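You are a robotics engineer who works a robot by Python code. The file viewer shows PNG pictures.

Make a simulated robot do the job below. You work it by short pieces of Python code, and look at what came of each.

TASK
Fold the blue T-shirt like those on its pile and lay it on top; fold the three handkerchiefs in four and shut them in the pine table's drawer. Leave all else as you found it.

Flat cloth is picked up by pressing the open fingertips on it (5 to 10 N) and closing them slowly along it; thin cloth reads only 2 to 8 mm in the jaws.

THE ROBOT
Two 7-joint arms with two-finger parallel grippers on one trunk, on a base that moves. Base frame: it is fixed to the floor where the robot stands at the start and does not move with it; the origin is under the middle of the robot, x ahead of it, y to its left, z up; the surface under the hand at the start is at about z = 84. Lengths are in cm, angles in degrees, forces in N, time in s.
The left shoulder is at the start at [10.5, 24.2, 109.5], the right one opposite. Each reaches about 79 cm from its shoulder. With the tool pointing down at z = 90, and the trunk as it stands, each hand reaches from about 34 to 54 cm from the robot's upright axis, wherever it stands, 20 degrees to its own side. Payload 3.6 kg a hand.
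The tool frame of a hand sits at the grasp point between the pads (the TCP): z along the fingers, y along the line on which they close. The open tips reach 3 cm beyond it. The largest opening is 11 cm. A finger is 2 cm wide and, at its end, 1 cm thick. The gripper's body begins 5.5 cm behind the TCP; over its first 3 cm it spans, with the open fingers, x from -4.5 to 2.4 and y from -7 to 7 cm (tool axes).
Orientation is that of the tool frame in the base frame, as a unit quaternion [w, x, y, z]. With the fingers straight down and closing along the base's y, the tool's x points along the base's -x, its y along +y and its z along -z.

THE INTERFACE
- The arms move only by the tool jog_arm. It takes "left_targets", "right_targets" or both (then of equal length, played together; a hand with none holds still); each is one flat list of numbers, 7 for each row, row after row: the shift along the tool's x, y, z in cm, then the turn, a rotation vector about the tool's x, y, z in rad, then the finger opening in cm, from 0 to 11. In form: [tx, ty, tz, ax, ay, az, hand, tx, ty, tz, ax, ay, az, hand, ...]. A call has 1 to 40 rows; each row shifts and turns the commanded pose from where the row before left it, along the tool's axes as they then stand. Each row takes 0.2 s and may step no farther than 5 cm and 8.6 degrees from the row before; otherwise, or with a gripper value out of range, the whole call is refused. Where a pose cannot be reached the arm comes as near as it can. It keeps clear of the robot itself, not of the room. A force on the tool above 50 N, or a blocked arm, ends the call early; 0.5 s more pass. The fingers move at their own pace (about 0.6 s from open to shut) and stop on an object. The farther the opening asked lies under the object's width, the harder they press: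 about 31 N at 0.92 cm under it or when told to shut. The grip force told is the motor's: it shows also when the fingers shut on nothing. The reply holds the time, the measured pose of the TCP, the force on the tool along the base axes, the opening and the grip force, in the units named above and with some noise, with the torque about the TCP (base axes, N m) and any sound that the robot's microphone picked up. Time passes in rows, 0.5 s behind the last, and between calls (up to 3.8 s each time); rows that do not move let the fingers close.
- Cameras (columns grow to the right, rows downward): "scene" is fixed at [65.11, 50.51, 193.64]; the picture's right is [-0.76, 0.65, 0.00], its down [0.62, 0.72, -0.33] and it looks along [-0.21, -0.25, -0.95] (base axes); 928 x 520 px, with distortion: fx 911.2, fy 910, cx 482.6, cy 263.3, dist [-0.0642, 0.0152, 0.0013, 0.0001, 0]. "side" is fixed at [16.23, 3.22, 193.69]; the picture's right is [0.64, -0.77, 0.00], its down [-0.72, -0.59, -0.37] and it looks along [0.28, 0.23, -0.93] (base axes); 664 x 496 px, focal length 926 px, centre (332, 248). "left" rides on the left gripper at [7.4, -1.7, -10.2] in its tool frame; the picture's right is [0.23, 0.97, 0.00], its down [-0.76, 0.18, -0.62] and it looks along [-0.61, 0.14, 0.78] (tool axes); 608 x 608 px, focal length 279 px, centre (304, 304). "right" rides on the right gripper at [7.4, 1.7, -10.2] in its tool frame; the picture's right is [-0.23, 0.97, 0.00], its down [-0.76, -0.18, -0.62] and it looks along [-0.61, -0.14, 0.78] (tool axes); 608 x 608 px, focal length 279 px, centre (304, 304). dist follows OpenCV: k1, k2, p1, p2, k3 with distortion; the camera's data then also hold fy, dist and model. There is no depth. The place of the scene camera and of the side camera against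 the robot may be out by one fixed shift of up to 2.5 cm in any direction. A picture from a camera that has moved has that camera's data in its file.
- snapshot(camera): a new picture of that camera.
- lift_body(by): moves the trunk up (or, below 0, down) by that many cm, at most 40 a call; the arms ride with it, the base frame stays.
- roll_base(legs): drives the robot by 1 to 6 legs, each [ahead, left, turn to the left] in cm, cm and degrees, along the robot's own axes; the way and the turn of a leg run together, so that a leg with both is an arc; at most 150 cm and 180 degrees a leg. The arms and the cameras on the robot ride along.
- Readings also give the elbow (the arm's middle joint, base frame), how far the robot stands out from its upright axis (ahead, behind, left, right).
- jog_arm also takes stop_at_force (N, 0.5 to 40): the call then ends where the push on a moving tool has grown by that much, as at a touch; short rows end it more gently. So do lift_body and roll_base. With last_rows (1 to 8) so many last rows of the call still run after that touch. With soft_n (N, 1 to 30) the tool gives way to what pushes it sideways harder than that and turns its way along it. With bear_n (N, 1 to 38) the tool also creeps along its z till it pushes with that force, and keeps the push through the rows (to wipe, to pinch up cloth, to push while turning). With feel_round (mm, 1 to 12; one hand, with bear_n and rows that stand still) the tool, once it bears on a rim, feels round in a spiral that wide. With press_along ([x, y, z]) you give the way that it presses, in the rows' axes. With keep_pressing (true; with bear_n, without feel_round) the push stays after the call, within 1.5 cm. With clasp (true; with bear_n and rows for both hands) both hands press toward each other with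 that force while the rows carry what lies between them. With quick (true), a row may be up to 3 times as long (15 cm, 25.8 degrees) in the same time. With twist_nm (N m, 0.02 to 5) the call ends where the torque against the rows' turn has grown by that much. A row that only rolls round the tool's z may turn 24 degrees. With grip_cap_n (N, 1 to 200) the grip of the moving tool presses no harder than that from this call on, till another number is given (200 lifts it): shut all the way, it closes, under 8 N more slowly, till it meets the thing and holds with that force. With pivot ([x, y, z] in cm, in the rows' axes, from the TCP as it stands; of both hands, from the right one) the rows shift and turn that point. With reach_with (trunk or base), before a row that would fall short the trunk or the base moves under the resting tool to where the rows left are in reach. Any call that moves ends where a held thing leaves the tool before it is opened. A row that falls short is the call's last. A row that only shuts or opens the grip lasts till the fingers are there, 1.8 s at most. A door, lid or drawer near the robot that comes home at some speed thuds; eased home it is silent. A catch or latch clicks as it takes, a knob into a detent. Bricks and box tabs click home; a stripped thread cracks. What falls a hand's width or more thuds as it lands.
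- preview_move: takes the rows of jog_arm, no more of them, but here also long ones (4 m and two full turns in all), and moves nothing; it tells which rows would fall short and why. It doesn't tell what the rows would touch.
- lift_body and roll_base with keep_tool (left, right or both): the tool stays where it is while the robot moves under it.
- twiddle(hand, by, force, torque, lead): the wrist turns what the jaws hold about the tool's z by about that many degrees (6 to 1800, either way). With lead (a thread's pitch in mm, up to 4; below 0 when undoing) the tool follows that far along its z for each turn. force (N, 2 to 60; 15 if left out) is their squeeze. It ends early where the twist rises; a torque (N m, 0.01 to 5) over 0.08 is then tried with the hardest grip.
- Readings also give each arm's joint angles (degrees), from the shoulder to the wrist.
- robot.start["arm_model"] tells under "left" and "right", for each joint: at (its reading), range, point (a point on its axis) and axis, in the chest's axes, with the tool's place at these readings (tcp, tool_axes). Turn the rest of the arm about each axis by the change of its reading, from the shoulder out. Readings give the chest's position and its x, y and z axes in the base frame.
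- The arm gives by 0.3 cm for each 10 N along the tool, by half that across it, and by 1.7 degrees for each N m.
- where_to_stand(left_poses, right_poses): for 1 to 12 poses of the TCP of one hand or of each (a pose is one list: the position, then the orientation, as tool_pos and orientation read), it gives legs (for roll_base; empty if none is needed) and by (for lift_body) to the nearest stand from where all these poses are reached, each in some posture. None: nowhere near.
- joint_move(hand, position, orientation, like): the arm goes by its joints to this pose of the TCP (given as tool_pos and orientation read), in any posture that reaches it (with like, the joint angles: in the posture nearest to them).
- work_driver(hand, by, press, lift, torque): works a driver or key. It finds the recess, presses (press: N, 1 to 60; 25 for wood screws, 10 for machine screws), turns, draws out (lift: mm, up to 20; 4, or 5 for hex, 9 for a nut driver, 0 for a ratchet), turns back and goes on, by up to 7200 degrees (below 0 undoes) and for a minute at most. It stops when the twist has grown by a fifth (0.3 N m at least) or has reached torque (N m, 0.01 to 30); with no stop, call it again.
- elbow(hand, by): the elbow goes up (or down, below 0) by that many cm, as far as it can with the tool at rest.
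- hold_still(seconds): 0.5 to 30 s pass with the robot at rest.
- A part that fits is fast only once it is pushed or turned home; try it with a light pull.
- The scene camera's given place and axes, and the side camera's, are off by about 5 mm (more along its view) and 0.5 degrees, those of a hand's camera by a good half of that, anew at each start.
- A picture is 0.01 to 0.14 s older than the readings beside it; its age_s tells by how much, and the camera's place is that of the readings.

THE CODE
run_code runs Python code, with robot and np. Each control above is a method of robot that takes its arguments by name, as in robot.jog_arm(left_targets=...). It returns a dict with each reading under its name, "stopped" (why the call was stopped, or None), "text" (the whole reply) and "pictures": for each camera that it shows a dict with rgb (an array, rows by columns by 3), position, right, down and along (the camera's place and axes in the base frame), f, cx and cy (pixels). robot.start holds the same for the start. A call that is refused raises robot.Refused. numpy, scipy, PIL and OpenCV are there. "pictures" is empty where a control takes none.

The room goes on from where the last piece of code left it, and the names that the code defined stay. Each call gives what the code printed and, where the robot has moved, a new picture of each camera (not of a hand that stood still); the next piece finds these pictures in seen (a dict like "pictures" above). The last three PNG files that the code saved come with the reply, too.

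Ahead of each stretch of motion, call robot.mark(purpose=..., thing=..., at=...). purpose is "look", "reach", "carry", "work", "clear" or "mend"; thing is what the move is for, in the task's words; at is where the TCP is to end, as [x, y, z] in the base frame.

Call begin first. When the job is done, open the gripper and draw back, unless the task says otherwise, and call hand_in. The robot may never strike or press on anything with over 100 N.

Request:
begin()

```text
The code runs in /workdir/runs/start0.
clock: 0.0
left_tool_pos: [32.89, 46.56, 105.95]
left_orientation: [0.003, -0.001, 1.0, -0.002]
left_contact_force: [0.0, 0.0, 0.0]
left_ft_torque: [0.0, 0.0, 0.0]
left_finger_gap: 11.0
left_grip_force: 0.1
left_joint angles: [35.9, 138.1, -25.7, 119.8, 156.9, -87.1, 28.6]
left_elbow: [4.4, 45.89, 131.21]
right_tool_pos: [35.24, 1.9, 98.15]
right_orientation: [0.003, 0.004, 1.0, 0.001]
right_contact_force: [0.0, 0.0, 0.0]
right_ft_torque: [0.0, 0.0, 0.0]
right_finger_gap: 11.0
right_grip_force: 0.0
right_joint angles: [128.3, 9.3, -96.2, 116.4, 138.7, -93.0, 131.8]
right_elbow: [38.99, -26.41, 122.2]
trunk travel left (down, up): [-21.3, 55.0]
robot x, y, heading: [-0.08, 0.41, 0.1]
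stands out: [46.0, 27.0, 54.0, 32.0]
chest position: [8.57, 0.02, 109.95]
chest axes: [[0.9715, 0.0, -0.2371], [0.0, 1.0, -0.0002], [0.2371, 0.0002, 0.9715]]
at 0 s; pictures: scene, right, left, side
```

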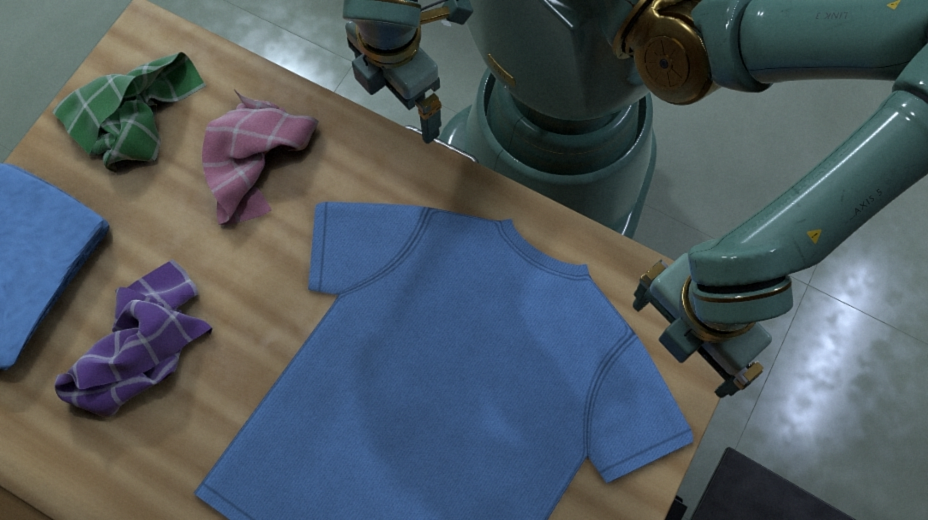

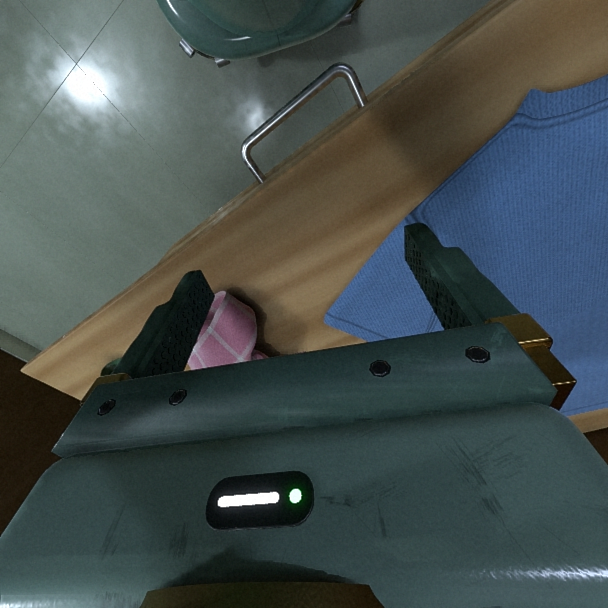

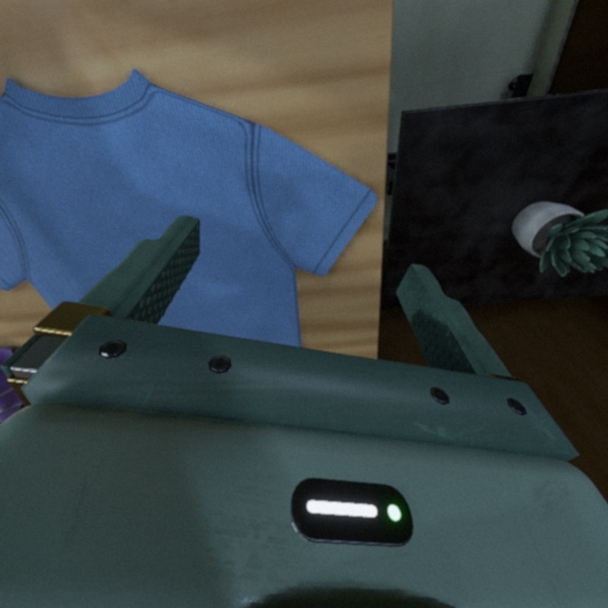

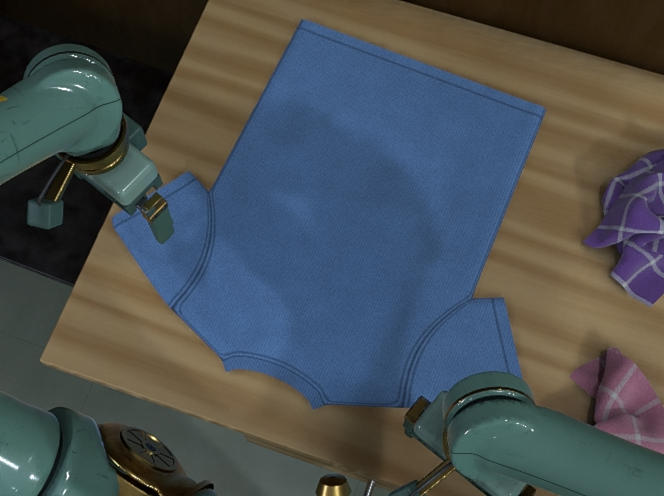

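```python
import numpy as np, cv2, json, os
from PIL import Image
print(robot.start.keys())
for k,v in robot.start.items():
    if k not in ('pictures','text'): print(k, v)
for c,p in robot.start['pictures'].items():
    print(c, {k:(v if k!='rgb' else v.shape) for k,v in p.items()})
print(os.getcwd(), os.listdir('.'))
print([m for m in dir(robot) if not m.startswith('_')])
```

```text
dict_keys(['stopped', 'text', 'clock', 'left_tool_pos', 'left_orientation', 'left_contact_force', 'left_ft_torque', 'left_finger_gap', 'left_grip_force', 'left_joint angles', 'left_elbow', 'right_tool_pos', 'right_orientation', 'right_contact_force', 'right_ft_torque', 'right_finger_gap', 'right_grip_force', 'right_joint angles', 'right_elbow', 'trunk travel left (down, up)', 'robot x, y, heading', 'stands out', 'chest position', 'chest axes', 'pictures', 'arm_model'])
stopped None
clock 0.0
left_tool_pos [32.89, 46.56, 105.95]
left_orientation [0.003, -0.001, 1.0, -0.002]
left_contact_force [0.0, 0.0, 0.0]
left_ft_torque [0.0, 0.0, 0.0]
left_finger_gap 11.0
left_grip_force 0.1
left_joint angles [35.9, 138.1, -25.7, 119.8, 156.9, -87.1, 28.6]
left_elbow [4.4, 45.89, 131.21]
right_tool_pos [35.24, 1.9, 98.15]
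right_orientation [0.003, 0.004, 1.0, 0.001]
right_contact_force [0.0, 0.0, 0.0]
right_ft_torque [0.0, 0.0, 0.0]
right_finger_gap 11.0
right_grip_force 0.0
right_joint angles [128.3, 9.3, -96.2, 116.4, 138.7, -93.0, 131.8]
right_elbow [38.99, -26.41, 122.2]
trunk travel left (down, up) [-21.3, 55.0]
robot x, y, heading [-0.08, 0.41, 0.1]
stands out [46.0, 27.0, 54.0, 32.0]
chest position [8.57, 0.02, 109.95]
chest axes [[0.9715, 0.0, -0.2371], [0.0, 1.0, -0.0002], [0.2371, 0.0002, 0.9715]]
arm_model {'left': {'at': [35.86, 138.12, -25.72, 119.83, 156.91, -87.11, 28.61], 'range': [[-66.0, 170.0], [-23.0, 147.0], [-147.0, 147.0], [2.0, 144.0], [-164.0, 164.0], [-164.0, 164.0], [-172.0, 172.0]], 'point': [[1.94, 17.35, 0.02], [1.94, 24.15, 0.02], [-2.15, 30.4, 5.67], [-9.05, 45.92, 19.7], [0.34, 47.6, 21.23], [19.88, 46.58, 20.34], [21.22, 46.57, 15.01]], 'axis': [[0.0, -1.0, -0.0002], [0.8102, -0.0001, 0.5862], [0.4364, -0.6675, -0.6033], [0.001, 0.6709, -0.7416], [-0.9976, 0.0517, 0.0455], [-0.5231, -0.7598, 0.3861], [-0.2443, 0.0027, 0.9697]], 'slides': [False, False, False, False, False, False, False], 'tcp': [24.52, 46.53, 1.92], 'tool_axes': [[-0.9697, -0.0022, -0.2443], [-0.0015, 1.0, -0.0032], [0.2443, -0.0027, -0.9697]]}, 'right': {'at': [128.28, 9.33, -96.24, 116.36, 138.69, -93.01, 131.81], 'range': [[-66.0, 170.0], [-23.0, 147.0], [-147.0, 147.0], [2.0, 144.0], [-164.0, 164.0], [-164.0, 164.0], [-172.0, 172.0]], 'point': [[1.94, -17.39, 0.01], [1.94, -24.19, 0.01], [9.19, -25.71, 5.74], [26.67, -26.39, 19.14], [27.37, -16.78, 18.38], [24.04, 1.84, 13.32], [25.37, 1.85, 7.98]], 'axis': [[0.0, -1.0, -0.0002], [0.6199, 0.0002, -0.7847], [0.7743, -0.1621, 0.6116], [-0.6024, 0.107, 0.791], [-0.1702, 0.951, -0.2583], [0.7525, 0.5719, -0.3266], [0.2425, 0.0015, -0.9702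]], 'slides': [False, False, False, False, False, False, False], 'tcp': [28.65, 1.87, -5.12], 'tool_axes': [[-0.9701, 0.0095, -0.2424], [0.0088, 1.0, 0.0038], [0.2425, 0.0015, -0.9702]]}}
scene {'position': array([ 65.11,  50.51, 193.64]), 'right': array([-0.7575,  0.6528,  0.    ]), 'down': array([ 0.6173,  0.7163, -0.3254]), 'along': array([-0.2124, -0.2465, -0.9456]), 'f': 911.2, 'cx': 482.6, 'cy': 263.3, 'fy': 910.0, 'dist': array([-0.0642,  0.0152,  0.0013,  0.0001,  0.    ]), 'model': 'radial', 'age_s': 0.022, 'rgb': (520, 928, 3)}
right {'position': array([ 27.88,   3.69, 108.36]), 'right': array([0.2385, 0.9712, 0.0022]), 'down': array([ 0.7556, -0.187 ,  0.6277]), 'along': array([ 0.6101, -0.1481, -0.7785]), 'f': 278.6, 'cx': 304.0, 'cy': 304.0, 'age_s': 0.024, 'rgb': (608, 608, 3)}
left {'position': array([ 25.47,  44.98, 116.14]), 'right': array([-0.2271,  0.9738, -0.0051]), 'down': array([0.7566, 0.1798, 0.6287]), 'along': array([ 0.6132,  0.1389, -0.7777]), 'f': 278.6, 'cx': 304.0, 'cy': 304.0, 'age_s': 0.043, 'rgb': (608, 608, 3)}
side {'position': array([ 16.23,   3.22, 193.69]), 'right': array([ 0.6373, -0.7707,  0.    ]), 'down': array([-0.7163, -0.5923, -0.3688]), 'along': array([ 0.2842,  0.235 , -0.9295]), 'f': 925.5, 'cx': 332.0, 'cy': 248.0, 'age_s': 0.032, 'rgb': (496, 664, 3)}
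/workdir/runs/start0 ['now.json', '.link', '.new', '.mark', '.shown', 'printed.txt', 'pics']
['Refused', 'start']
at 0 s; pictures: none, as the robot has not moved
```

```python
from scipy.spatial.transform import Rotation as Rot, Slerp
def camR(p): return np.stack([p['right'],p['down'],p['along']]).astype(float)
def proj(p, P):
    P=np.asarray(P,float); sh=P.shape[:-1]; P=P.reshape(-1,3)
    Q=(P-np.array(p['position']))@camR(p).T
    x=Q[:,0]/Q[:,2]; y=Q[:,1]/Q[:,2]
    if 'dist' in p:
        k1,k2,p1,p2,k3=p['dist']; r2=x*x+y*y
        d=1+k1*r2+k2*r2**2+k3*r2**3
        x,y=x*d+2*p1*x*y+p2*(r2+2*x*x), y*d+p1*(r2+2*y*y)+2*p2*x*y
    u=p['f']*x+p['cx']; v=p.get('fy',p['f'])*y+p['cy']
    u[Q[:,2]<=0]=-1e4
    return np.stack([u,v],-1).reshape(sh+(2,))
def ray(p,u,v):
    x=(u-p['cx'])/p['f']; y=(v-p['cy'])/p.get('fy',p['f'])
    if 'dist' in p:
        K=np.array([[p['f'],0,p['cx']],[0,p.get('fy',p['f']),p['cy']],[0,0,1]])
        x,y=cv2.undistortPoints(np.array([[[u,v]]],float),K,np.array(p['dist']))[0,0]
    d=camR(p).T@np.array([x,y,1.0]); return d/np.linalg.norm(d)
def bp(p,u,v,z=84.0):
    d=ray(p,u,v); o=np.array(p['position'],float); return o+d*(z-o[2])/d[2]
def tri(obs):
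    A=np.zeros((3,3)); b=np.zeros(3)
    for p,u,v in obs:
        d=ray(p,u,v); M=np.eye(3)-np.outer(d,d); A+=M; b+=M@np.array(p['position'])
    X=np.linalg.solve(A,b)
    res=[np.linalg.norm(np.cross(X-np.array(p['position']),ray(p,u,v))) for p,u,v in obs]
    return X,res
def ortho(p,xr=(10,110),yr=(-70,70),z=84.0,s=8,grid=10):
    # picture: up = +x, left = +y
    xs=np.arange(xr[1],xr[0],-1/s); ys=np.arange(yr[1],yr[0],-1/s)
    X,Y=np.meshgrid(xs,ys,indexing='ij')
    uv=proj(p,np.stack([X,Y,np.full_like(X,z)],-1)).astype(np.float32)
    im=cv2.remap(np.ascontiguousarray(p['rgb']),uv[...,0],uv[...,1],cv2.INTER_CUBIC)
    if grid:
        ov=im.copy()
        for x in range(int(np.ceil(xr[0]/grid))*grid,int(xr[1])+1,grid):
            r=int(round((xr[1]-x)*s)); cv2.line(ov,(0,r),(im.shape[1],r),(255,255,0),1)
        for y in range(int(np.ceil(yr[0]/grid))*grid,int(yr[1])+1,grid):
            c=int(round((yr[1]-y)*s)); cv2.line(ov,(c,0),(c,im.shape[0]),(255,255,0),1)
        im=cv2.addWeighted(ov,0.3,im,0.7,0)
        for x in range(int(np.ceil(xr[0]/grid))*grid,int(xr[1])+1,grid):
            r=int(round((xr[1]-x)*s)); cv2.putText(im,str(x),(2,r-2),0,0.4,(255,255,255),1)
        for y in range(int(np.ceil(yr[0]/grid))*grid,int(yr[1])+1,grid):
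            c=int(round((yr[1]-y)*s)); cv2.putText(im,str(y),(c+2,12),0,0.4,(255,255,255),1)
    return im
def save(im,n): Image.fromarray(np.ascontiguousarray(im)).save(n)
S0=robot.start['pictures']
save(ortho(S0['scene']),'o1.png'); save(ortho(S0['side']),'o2.png')
im=S0['scene']['rgb'][130:400,0:240]; save(cv2.resize(im,None,fx=4,fy=4,interpolation=cv2.INTER_CUBIC),'o3.png')
```

```text
at 0 s; pictures: o1.png, o2.png, o3.png
```

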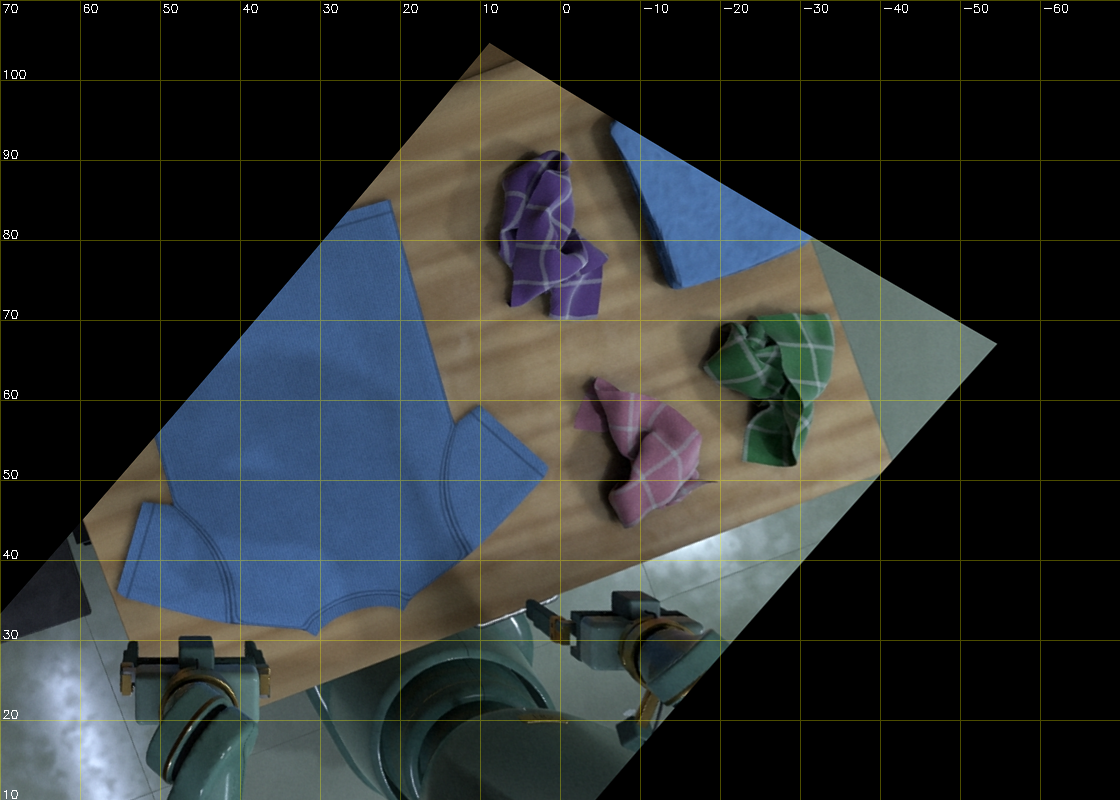

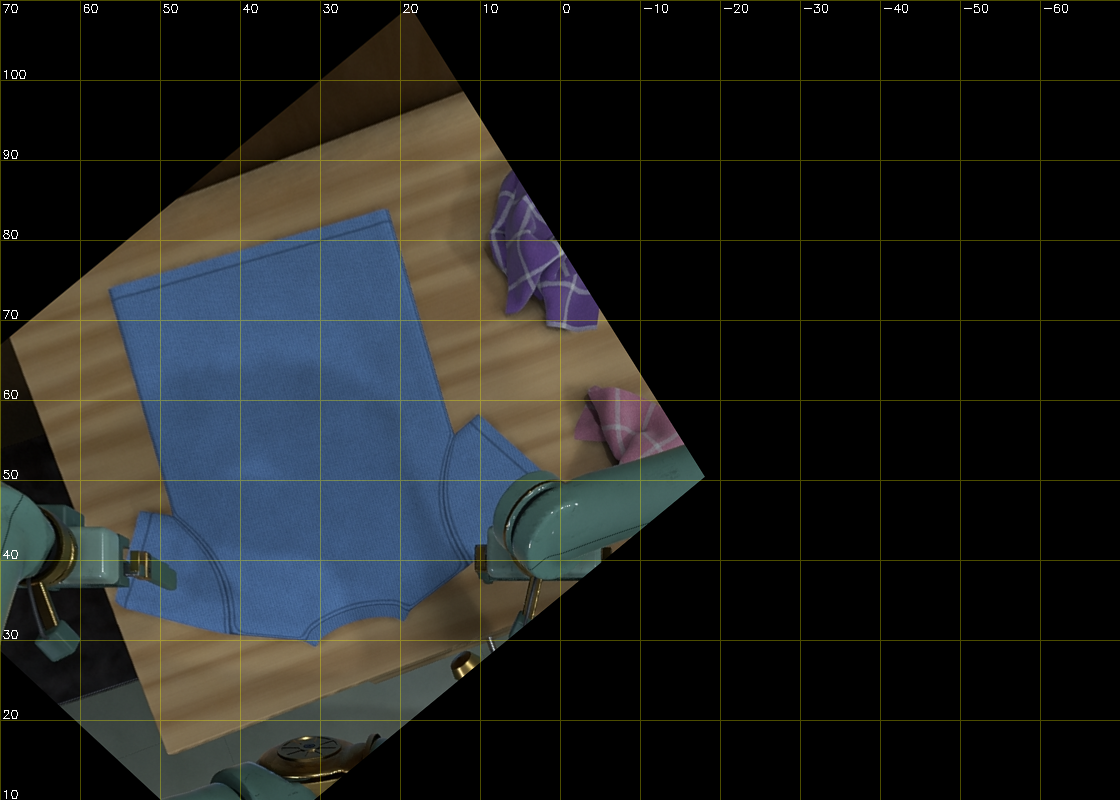

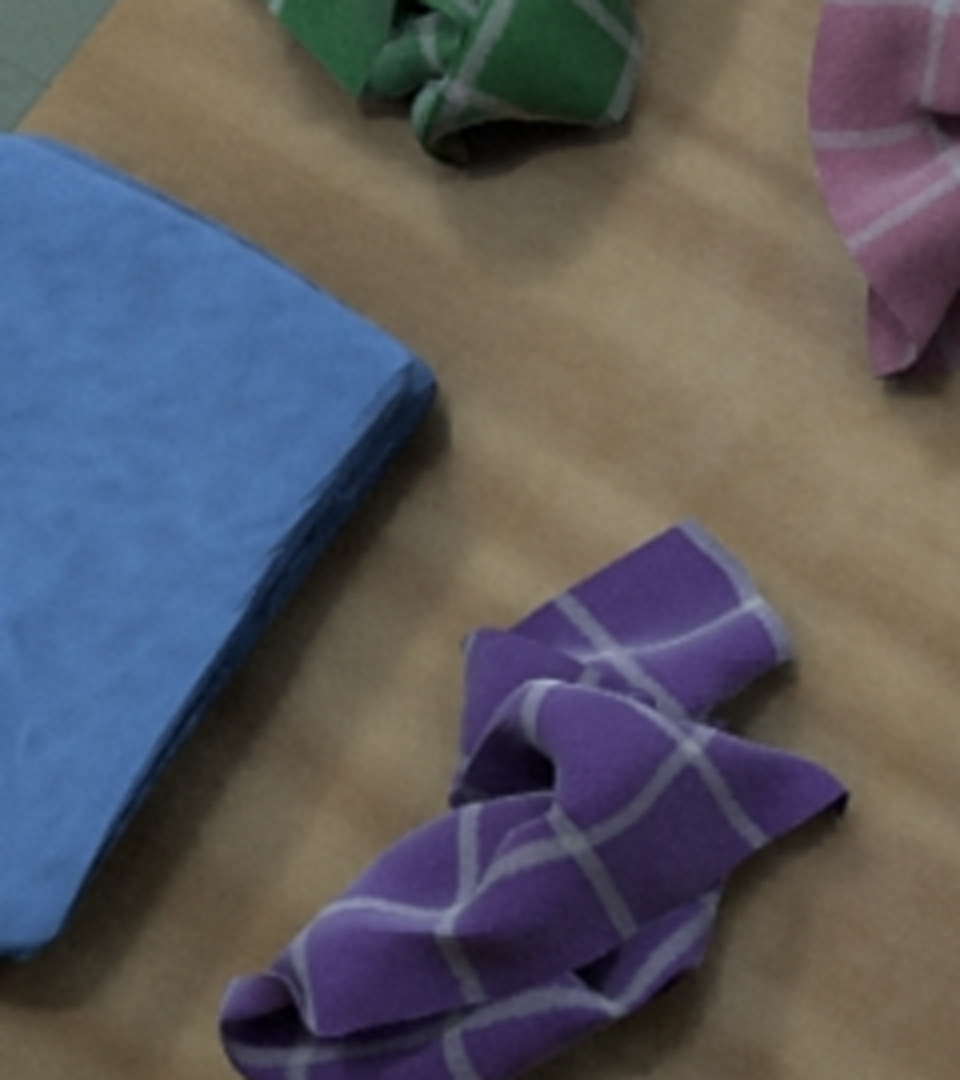

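```python
a=ortho(S0['left'],xr=(10,90),yr=(-10,90),s=10); b=ortho(S0['right'],xr=(10,90),yr=(-50,50),s=10)
save(a,'o1.png'); save(b,'o2.png')
im=S0['scene']['rgb'][0:260,330:700]; save(cv2.resize(im,None,fx=3,fy=3,interpolation=cv2.INTER_CUBIC),'o3.png')
```

```text
at 0 s; pictures: o1.png, o2.png, o3.png
```

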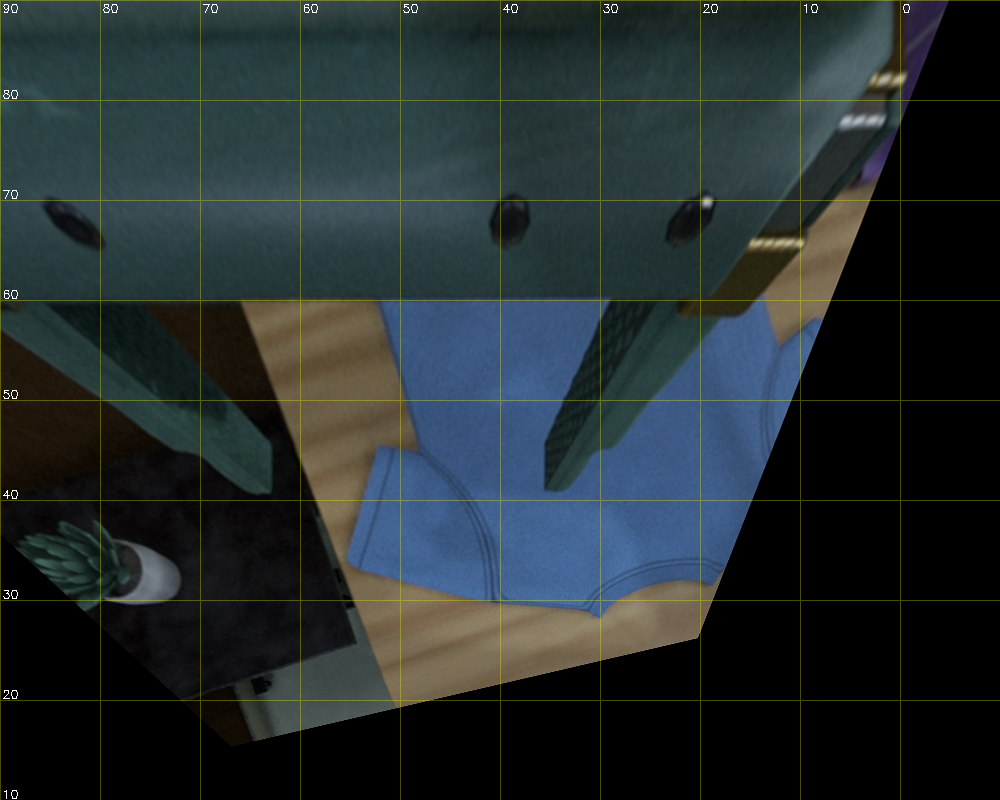

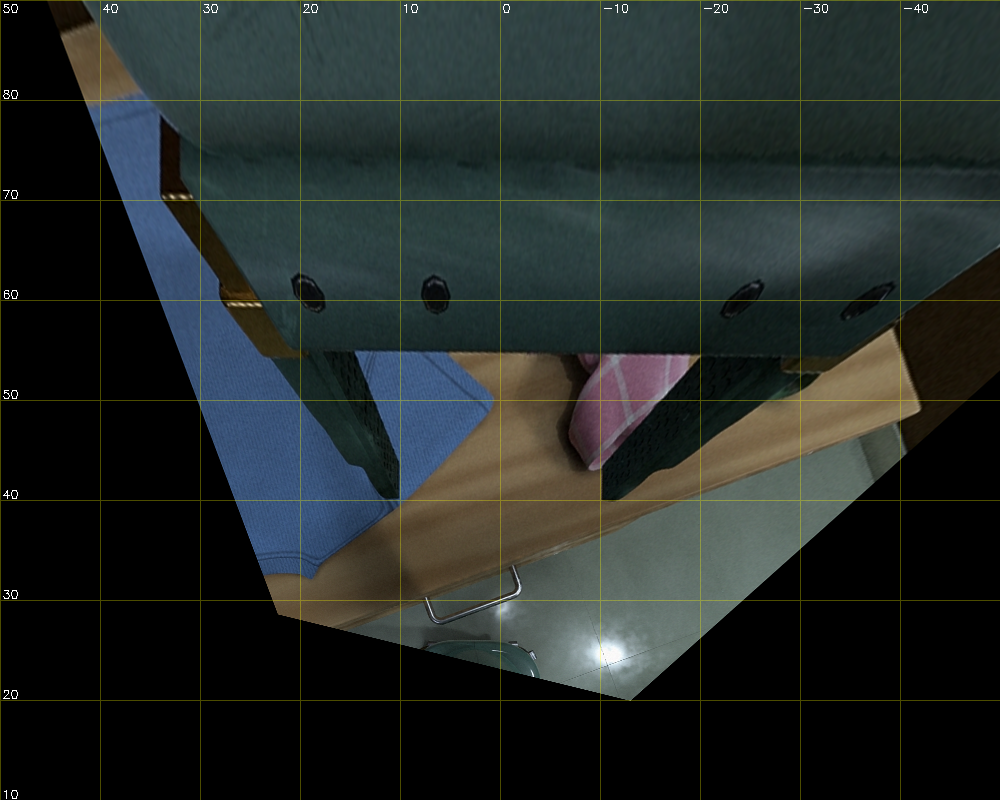

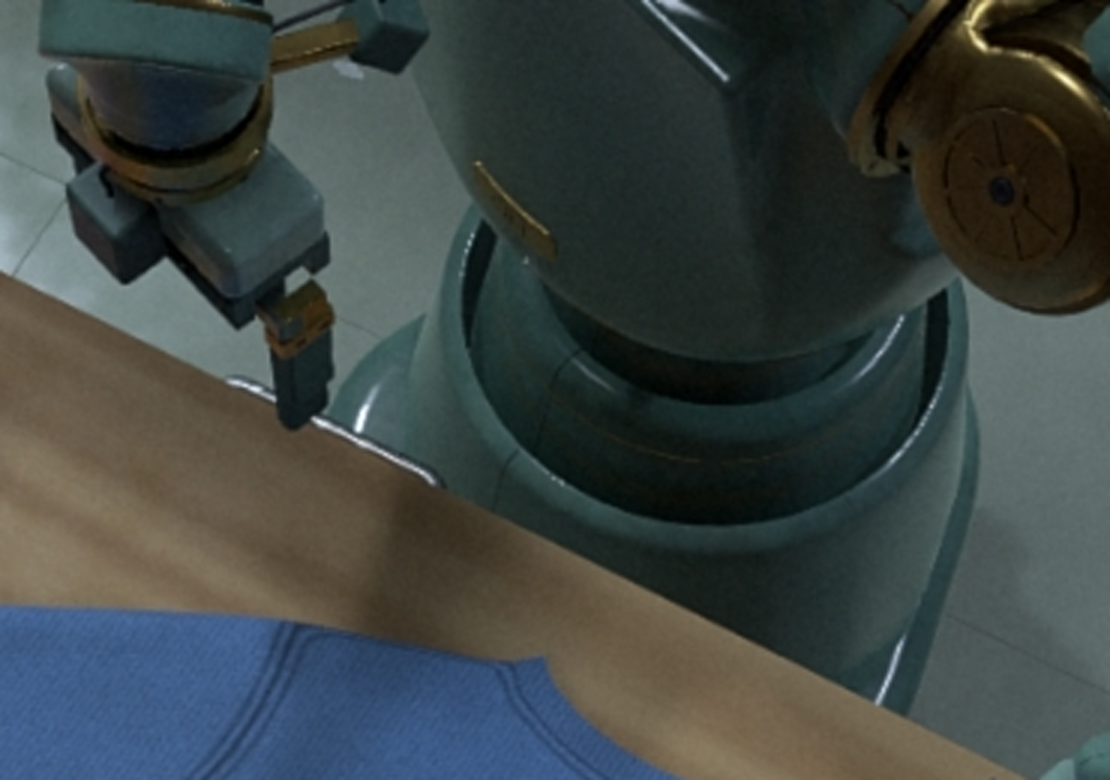

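```python
F={'A':{'scene':(693,443),'left':(377,198),'side':(112,222)},
'B':{'scene':(608,482),'left':(323,276),'side':(191,172)},
'C':{'scene':(587,457),'left':(297,268),'side':(212,191)},
'D':{'scene':(587,265),'left':(135,69),'side':(226,371)},
'E':{'scene':(511,220),'left':(8,80),'right':(531,89),'side':(314,409)},
'F':{'scene':(315,203),'right':(324,319)},
'G':{'scene':(308,290),'side':(503,298)},
'H':{'scene':(337,295),'side':(471,298),'left':(27,280)},
'I':{'scene':(195,493),'side':(545,108)},
'J':{'side':(302,19)}}
def tile(p,u,v,r=14,k=6,lab=''):
    im=cv2.getRectSubPix(np.ascontiguousarray(p['rgb']),(2*r+1,2*r+1),(float(u),float(v)))
    im=cv2.resize(im,None,fx=k,fy=k,interpolation=cv2.INTER_CUBIC); c=r*k+k//2
    cv2.drawMarker(im,(c,c),(255,0,0),cv2.MARKER_CROSS,14,1); cv2.putText(im,lab,(2,12),0,0.45,(255,255,0),1); return im
def sheet(tl,n=6):
    tl=list(tl)
    while len(tl)%n: tl.append(np.zeros_like(tl[0]))
    return np.vstack([np.hstack(tl[i:i+n]) for i in range(0,len(tl),n)])
tl=[]
for k,d in F.items():
    for c,(u,v) in d.items():
        tl.append(tile(S0[c],u,v,lab=k+' '+c)); print(k,c,bp(S0[c],u,v).round(1))
save(sheet(tl),'o1.png')
print(tri([(S0['left'],8,80),(S0['right'],531,89)]))
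```

```text
A scene [36.3 55.6 84. ]
A left [33.9 55.3 84. ]
A side [34.5 55.1 84. ]
B scene [47.1 52.3 84. ]
B left [45.4 52.1 84. ]
B side [46.2 52.1 84. ]
C scene [47.  48.5 84. ]
C left [45.  48.4 84. ]
C side [45.9 48.1 84. ]
D scene [30.6 30.8 84. ]
D left [28.2 30.1 84. ]
D side [29.2 30.6 84. ]
E scene [33.8 19.8 84. ]
E left [31.7 18.8 84. ]
E right [32.2 18.9 84. ]
E side [32.5 19.4 84. ]
F scene [51.6  1.3 84. ]
F right [49.7  0.8 84. ]
G scene [59.5 10.2 84. ]
G side [58.2 10.2 84. ]
H scene [57.1 13.2 84. ]
H side [55.7 13.3 84. ]
H left [55.6 12.1 84. ]
I scene [85.  21.5 84. ]
I side [83.9 21.7 84. ]
J side [73.9 56.4 84. ]
(array([31.89710997, 18.83242978, 84.0634104 ]), [np.float64(0.24311821648027768), np.float64(0.24311821648026652)])
at 0 s; pictures: o1.png
```

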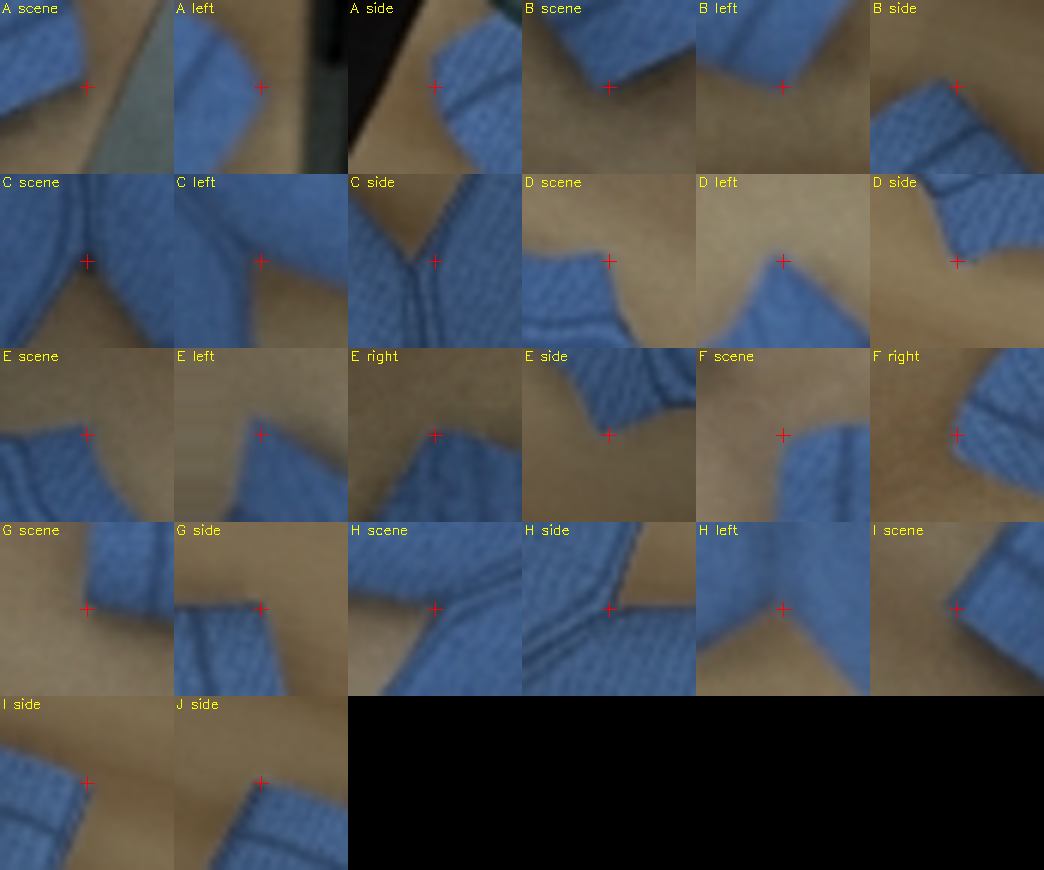

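```python
CORR={'scene':np.array([-1.95,-0.45,0.0]),'side':np.array([-0.65,-0.25,0.0])}
def fix(p,c):
    q=dict(p)
    if c in CORR: q['position']=np.array(p['position'])+CORR[c]
    return q
TA=np.radians(20.8); U=np.array([np.cos(TA),np.sin(TA),0]); V=np.array([-np.sin(TA),np.cos(TA),0]); Z=np.array([0,0,1.])
def T2B(u,v,z=84.): return U*u+V*v+Z*z
def B2T(P): P=np.asarray(P,float); return np.array([P@U,P@V,P[2]])
def orthoT(p,ur=(20,100),vr=(-62,46),z=84.0,s=10,grid=10,gain=1.0):
    us=np.arange(ur[1],ur[0],-1/s); vs=np.arange(vr[1],vr[0],-1/s)
    A,B=np.meshgrid(us,vs,indexing='ij')
    P=A[...,None]*U+B[...,None]*V+Z*z
    uv=proj(p,P).astype(np.float32)
    im=cv2.remap(np.ascontiguousarray(p['rgb']),uv[...,0],uv[...,1],cv2.INTER_CUBIC)
    if gain!=1: im=np.clip(im.astype(float)*gain,0,255).astype(np.uint8)
    if grid:
        ov=im.copy()
        gu=range(int(np.ceil(ur[0]/grid))*grid,int(ur[1])+1,grid); gv=range(int(np.ceil(vr[0]/grid))*grid,int(vr[1])+1,grid)
        for x in gu: r=int(round((ur[1]-x)*s)); cv2.line(ov,(0,r),(im.shape[1],r),(255,255,0),1)
        for y in gv: c=int(round((vr[1]-y)*s)); cv2.line(ov,(c,0),(c,im.shape[0]),(255,255,0),1)
        im=cv2.addWeighted(ov,0.25,im,0.75,0)
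        for x in gu: r=int(round((ur[1]-x)*s)); cv2.putText(im,str(x),(2,r-2),0,0.4,(255,255,255),1)
        for y in gv: c=int(round((vr[1]-y)*s)); cv2.putText(im,str(y),(c+2,12),0,0.4,(255,255,255),1)
    return im
sc=fix(S0['scene'],'scene'); sd=fix(S0['side'],'side')
a=orthoT(sc); b=orthoT(sd)
m=(a.sum(2)<120)
save(a,'o1.png'); save(b,'o2.png')
save(orthoT(sc,ur=(55,92),vr=(-60,-30),z=86.5,s=28,grid=5,gain=1.5),'o3.png')
def qdown(yaw,tilt=0.,roll=0.):
    # yaw: heading of the hand's 'forward' (-x tool); tilt: fingers lean forward
    R0=np.array([[-1,0,0],[0,1,0],[0,0,-1.]])
    return Rot.from_euler('z',yaw,degrees=True).as_matrix()@Rot.from_euler('x',roll,degrees=True).as_matrix()@Rot.from_euler('y',-tilt,degrees=True).as_matrix()@R0
def R2q(R): x,y,z,w=Rot.from_matrix(R).as_quat(); return [float(w),float(x),float(y),float(z)]
def q2R(q): return Rot.from_quat([q[1],q[2],q[3],q[0]]).as_matrix()
def pose(P,R): return [float(x) for x in P]+R2q(R)
for P in [(73,54,87),(82,23,87),(60,20,87),(50,20,87),(80,-18,90)]:
    print(P, 'L',robot.where_to_stand(left_poses=[pose(P,qdown(16))])['text'])
    print(P, 'R',robot.where_to_stand(right_poses=[pose(P,qdown(16))])['text'])
```

```text
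(73, 54, 87) L legs: [[15.0, 15.0, 0.0], [0.0, 0.0, -30.0]]
by: 10.0
(73, 54, 87) R legs: [[7.5, 37.5, 0.0], [0.0, 0.0, 60.0]]
by: 10.0
(82, 23, 87) L legs: [[15.0, -7.5, 0.0], [0.0, 0.0, -30.0]]
by: 0.0
(82, 23, 87) R legs: [[15.0, 15.0, 0.0], [0.0, 0.0, 60.0]]
by: 10.0
(60, 20, 87) L legs: []
by: -10.0
(60, 20, 87) R legs: [[7.5, 0.0, 0.0], [0.0, 0.0, 30.0]]
by: 0.0
(50, 20, 87) L legs: []
by: 0.0
(50, 20, 87) R legs: [[7.5, 7.5, 0.0]]
by: 0.0
(80, -18, 90) L legs: [[22.5, -30.0, 0.0]]
by: 0.0
(80, -18, 90) R legs: [[15.0, -7.5, 0.0], [0.0, 0.0, 30.0]]
by: 0.0
at 0 s; pictures: scene, side, o1.png, o2.png, o3.png
```

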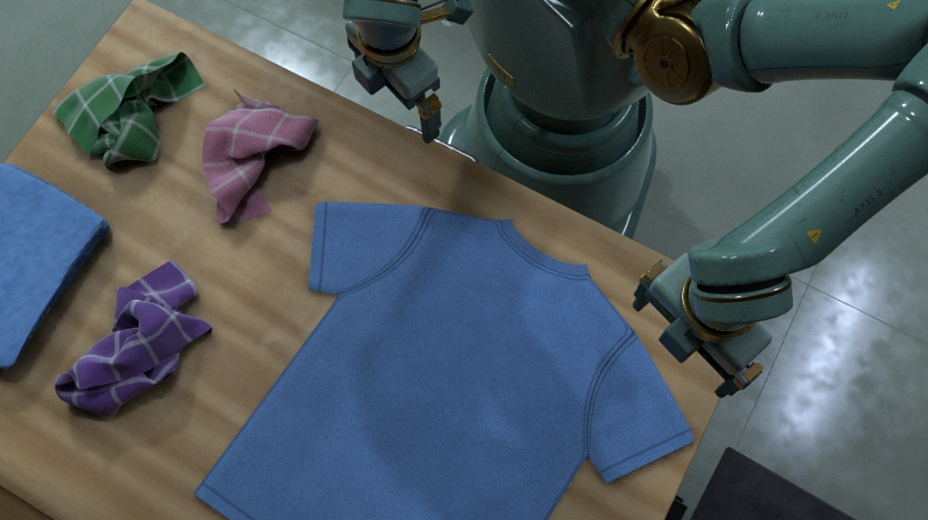

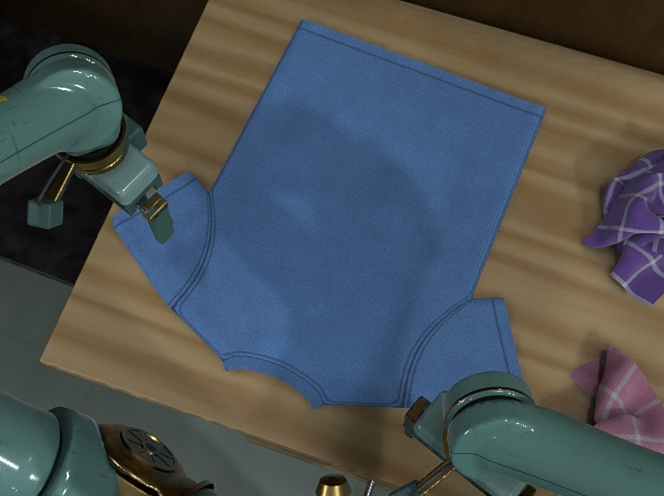

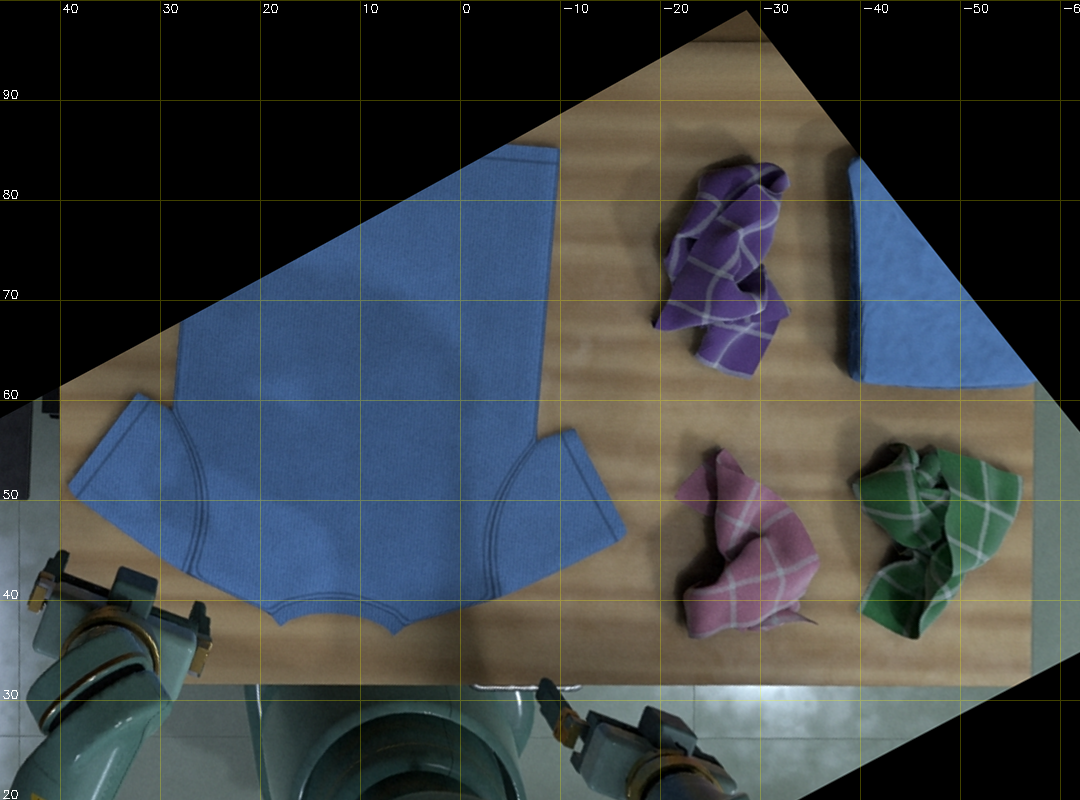

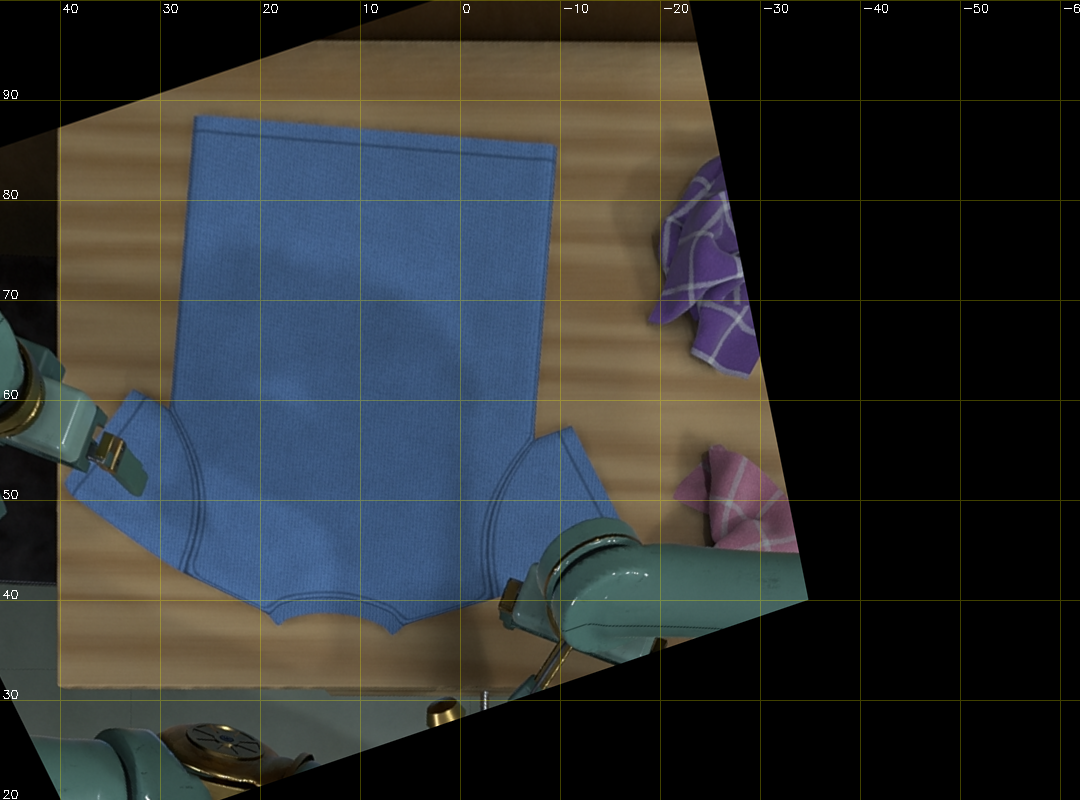

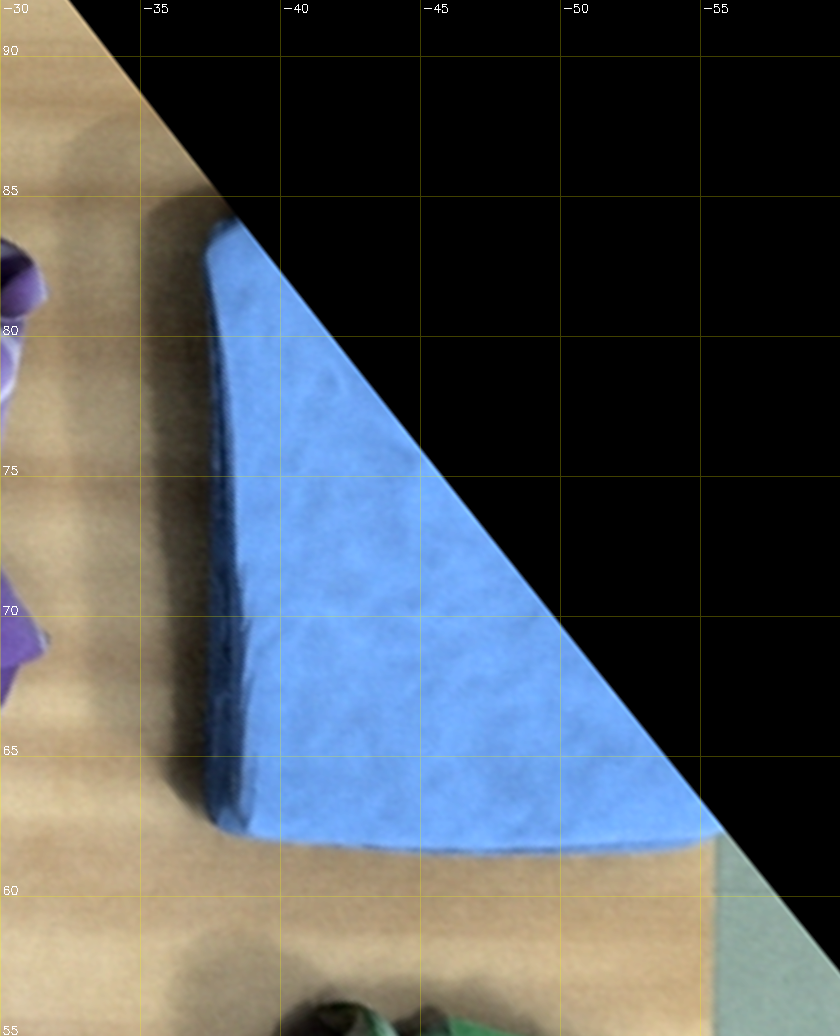

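```python
AM=robot.start['arm_model']
def rodr(a,t):
    K=np.array([[0,-a[2],a[1]],[a[2],0,-a[0]],[-a[1],a[0],0]]); return np.eye(3)+np.sin(t)*K+(1-np.cos(t))*K@K
ARM={}
for h in ('left','right'):
    m=AM[h]; ax=np.array(m['axis'],float); ax/=np.linalg.norm(ax,axis=1)[:,None]
    Rt=np.array(m['tool_axes'],float).T; u_,_,vt=np.linalg.svd(Rt)
    ARM[h]=dict(at=np.array(m['at']),rng=np.array(m['range']),pt=np.array(m['point'],float),ax=ax,tcp=np.array(m['tcp'],float),R=u_@vt)
def fk(h,q,full=False):
    a=ARM[h]; R=np.eye(3); t=np.zeros(3); pts=[]; axs=[]
    for i in range(7):
        pts.append(R@a['pt'][i]+t); axs.append(R@a['ax'][i])
        Ri=rodr(a['ax'][i],np.radians(q[i]-a['at'][i]))
        t=t+R@(a['pt'][i]-Ri@a['pt'][i]); R=R@Ri
    P=R@a['tcp']+t; Rr=R@a['R']
    return (P,Rr,np.array(pts),np.array(axs)) if full else (P,Rr)
def chest(r): return np.array(r['chest position'],float), np.array(r['chest axes'],float).T
cp,cR=chest(robot.start)
for h in ARM:
    P,R,pts,axs=fk(h,robot.start[h+'_joint angles'],True); print(h,(cR@P+cp).round(2),(cR@R).round(3),(pts@cR.T+cp).round(1))
def rows_between(P0,R0,poses):
    out=[]
    for P,R,g in poses:
        out+=list(R0.T@(np.array(P)-P0))+list(Rot.from_matrix(R0.T@R).as_rotvec())+[g]; P0=np.array(P,float); R0=R
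    return [float(x) for x in out]
st=robot.start
P0=np.array(st['left_tool_pos']); R0=q2R(st['left_orientation'])
for x in (55,60,64,68,72,78):
    r=robot.preview_move(left_targets=rows_between(P0,R0,[((x,30,87),qdown(0),11)])); print(x,r['text'])
```

```text
left [ 32.87  46.56 106.02] [[-1.    -0.002  0.009]
 [-0.002  1.    -0.003]
 [-0.009 -0.003 -1.   ]] [[ 10.5  17.4 109.5]
 [ 10.5  24.2 109.5]
 [  7.8  30.4 116. ]
 [  4.4  46.  131.2]
 [ 13.9  47.6 130.5]
 [ 32.7  46.6 125. ]
 [ 32.7  46.6 119.5]]
right [35.15  1.9  98.2 ] [[-1.     0.008  0.006]
 [ 0.008  1.     0.002]
 [-0.006  0.002 -1.   ]] [[ 10.5 -17.4 109.5]
 [ 10.5 -24.2 109.5]
 [ 18.9 -25.7 113.4]
 [ 39.  -26.3 122.2]
 [ 39.5 -16.7 121.3]
 [ 35.    1.9 117.2]
 [ 35.1   1.9 111.7]]
55 every row is in reach
60 every row is in reach
64 every row is in reach
68 every row is in reach
72 left hand would fall short: row 1 (row 1: the arm is stretched; short by 1.9 cm and 0.0 degrees; the last pose is in reach with the trunk moved by -5.0 cm; with reach_with the robot looks for a place from which the rows are in reach)
78 left hand would fall short: row 1 (row 1: joint 1, 2 at its end (1 is at the shoulder); short by 13.3 cm and 0.0 degrees; no clear posture reaches the last pose from here; it does with the base 10.0 cm ahead and 0.0 to the left and the trunk moved by -15.0; with reach_with the robot looks for a place from which the rows are in reach)
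at 0 s; pictures: scene, side
```

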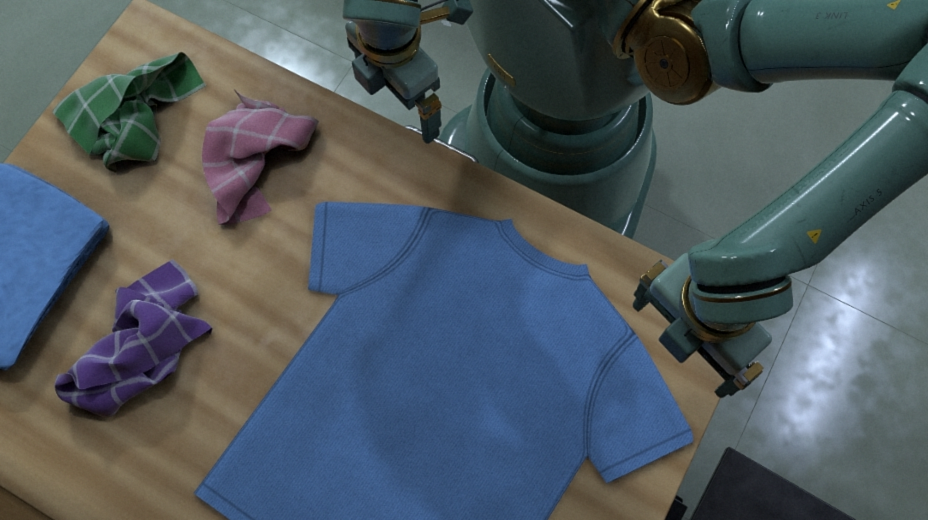

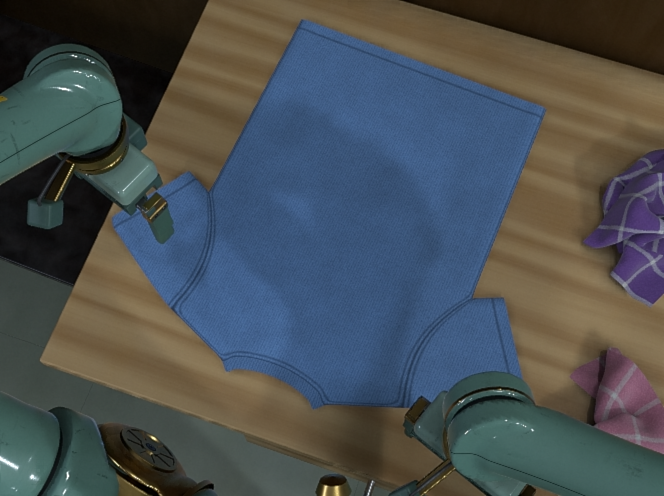

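```python
for x in (70,71,73,74,75,76,77):
    r=robot.preview_move(left_targets=rows_between(P0,R0,[((x,30,87),qdown(0),11)])); print(x,r['text'][:260])
for x,t in ((76,20),(80,30),(82,45)):
    r=robot.preview_move(left_targets=rows_between(P0,R0,[((x,30,87),qdown(0,t),11)])); print(x,t,r['text'][:260])
print(r.keys())
```

```text
70 left hand would fall short: row 1 (row 1: joint 1, 2 at its end (1 is at the shoulder); short by 5.4 cm and 0.0 degrees; another posture of the arm reaches the last pose; with reach_with the robot looks for a place from which the rows are in reach)
71 left hand would fall short: row 1 (row 1: the arm is stretched; short by 0.7 cm and 0.0 degrees; the last pose is in reach with the trunk moved by -15.0 cm; with reach_with the robot looks for a place from which the rows are in reach)
73 left hand would fall short: row 1 (row 1: joint 1, 2 at its end (1 is at the shoulder); short by 8.3 cm and 0.0 degrees; the last pose is in reach with the trunk moved by -10.0 cm; with reach_with the robot looks for a place from which the rows are in reach)
74 left hand would fall short: row 1 (row 1: joint 1, 2 at its end (1 is at the shoulder); short by 9.3 cm and 0.0 degrees; the last pose is in reach with the trunk moved by -10.0 cm; with reach_with the robot looks for a place from which the rows are in reach)
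75 left hand would fall short: row 1 (row 1: joint 1, 2 at its end (1 is at the shoulder); short by 10.3 cm and 0.0 degrees; the last pose is in reach with the trunk moved by -15.0 cm; with reach_with the robot looks for a place from which the rows are in reach)
76 left hand would fall short: row 1 (row 1: joint 1, 2 at its end (1 is at the shoulder); short by 11.3 cm and 0.0 degrees; the last pose is in reach with the trunk moved by -15.0 cm; with reach_with the robot looks for a place from which the rows are in reach)
77 left hand would fall short: row 1 (row 1: joint 1, 2 at its end (1 is at the shoulder); short by 12.3 cm and 0.0 degrees; the last pose is in reach with the trunk moved by -20.0 cm; with reach_with the robot looks for a place from which the rows are in reach)
76 20 every row is in reach
80 30 left hand would fall short: row 1 (row 1: the arm is stretched; short by 0.4 cm and 0.0 degrees; the last pose is in reach with the trunk moved by -10.0 cm; with reach_with the robot looks for a place from which the rows are in reach)
82 45 every row is in reach
dict_keys(['stopped', 'text', 'every row is in reach', 'pictures'])
at 0 s; pictures: scene, side
```

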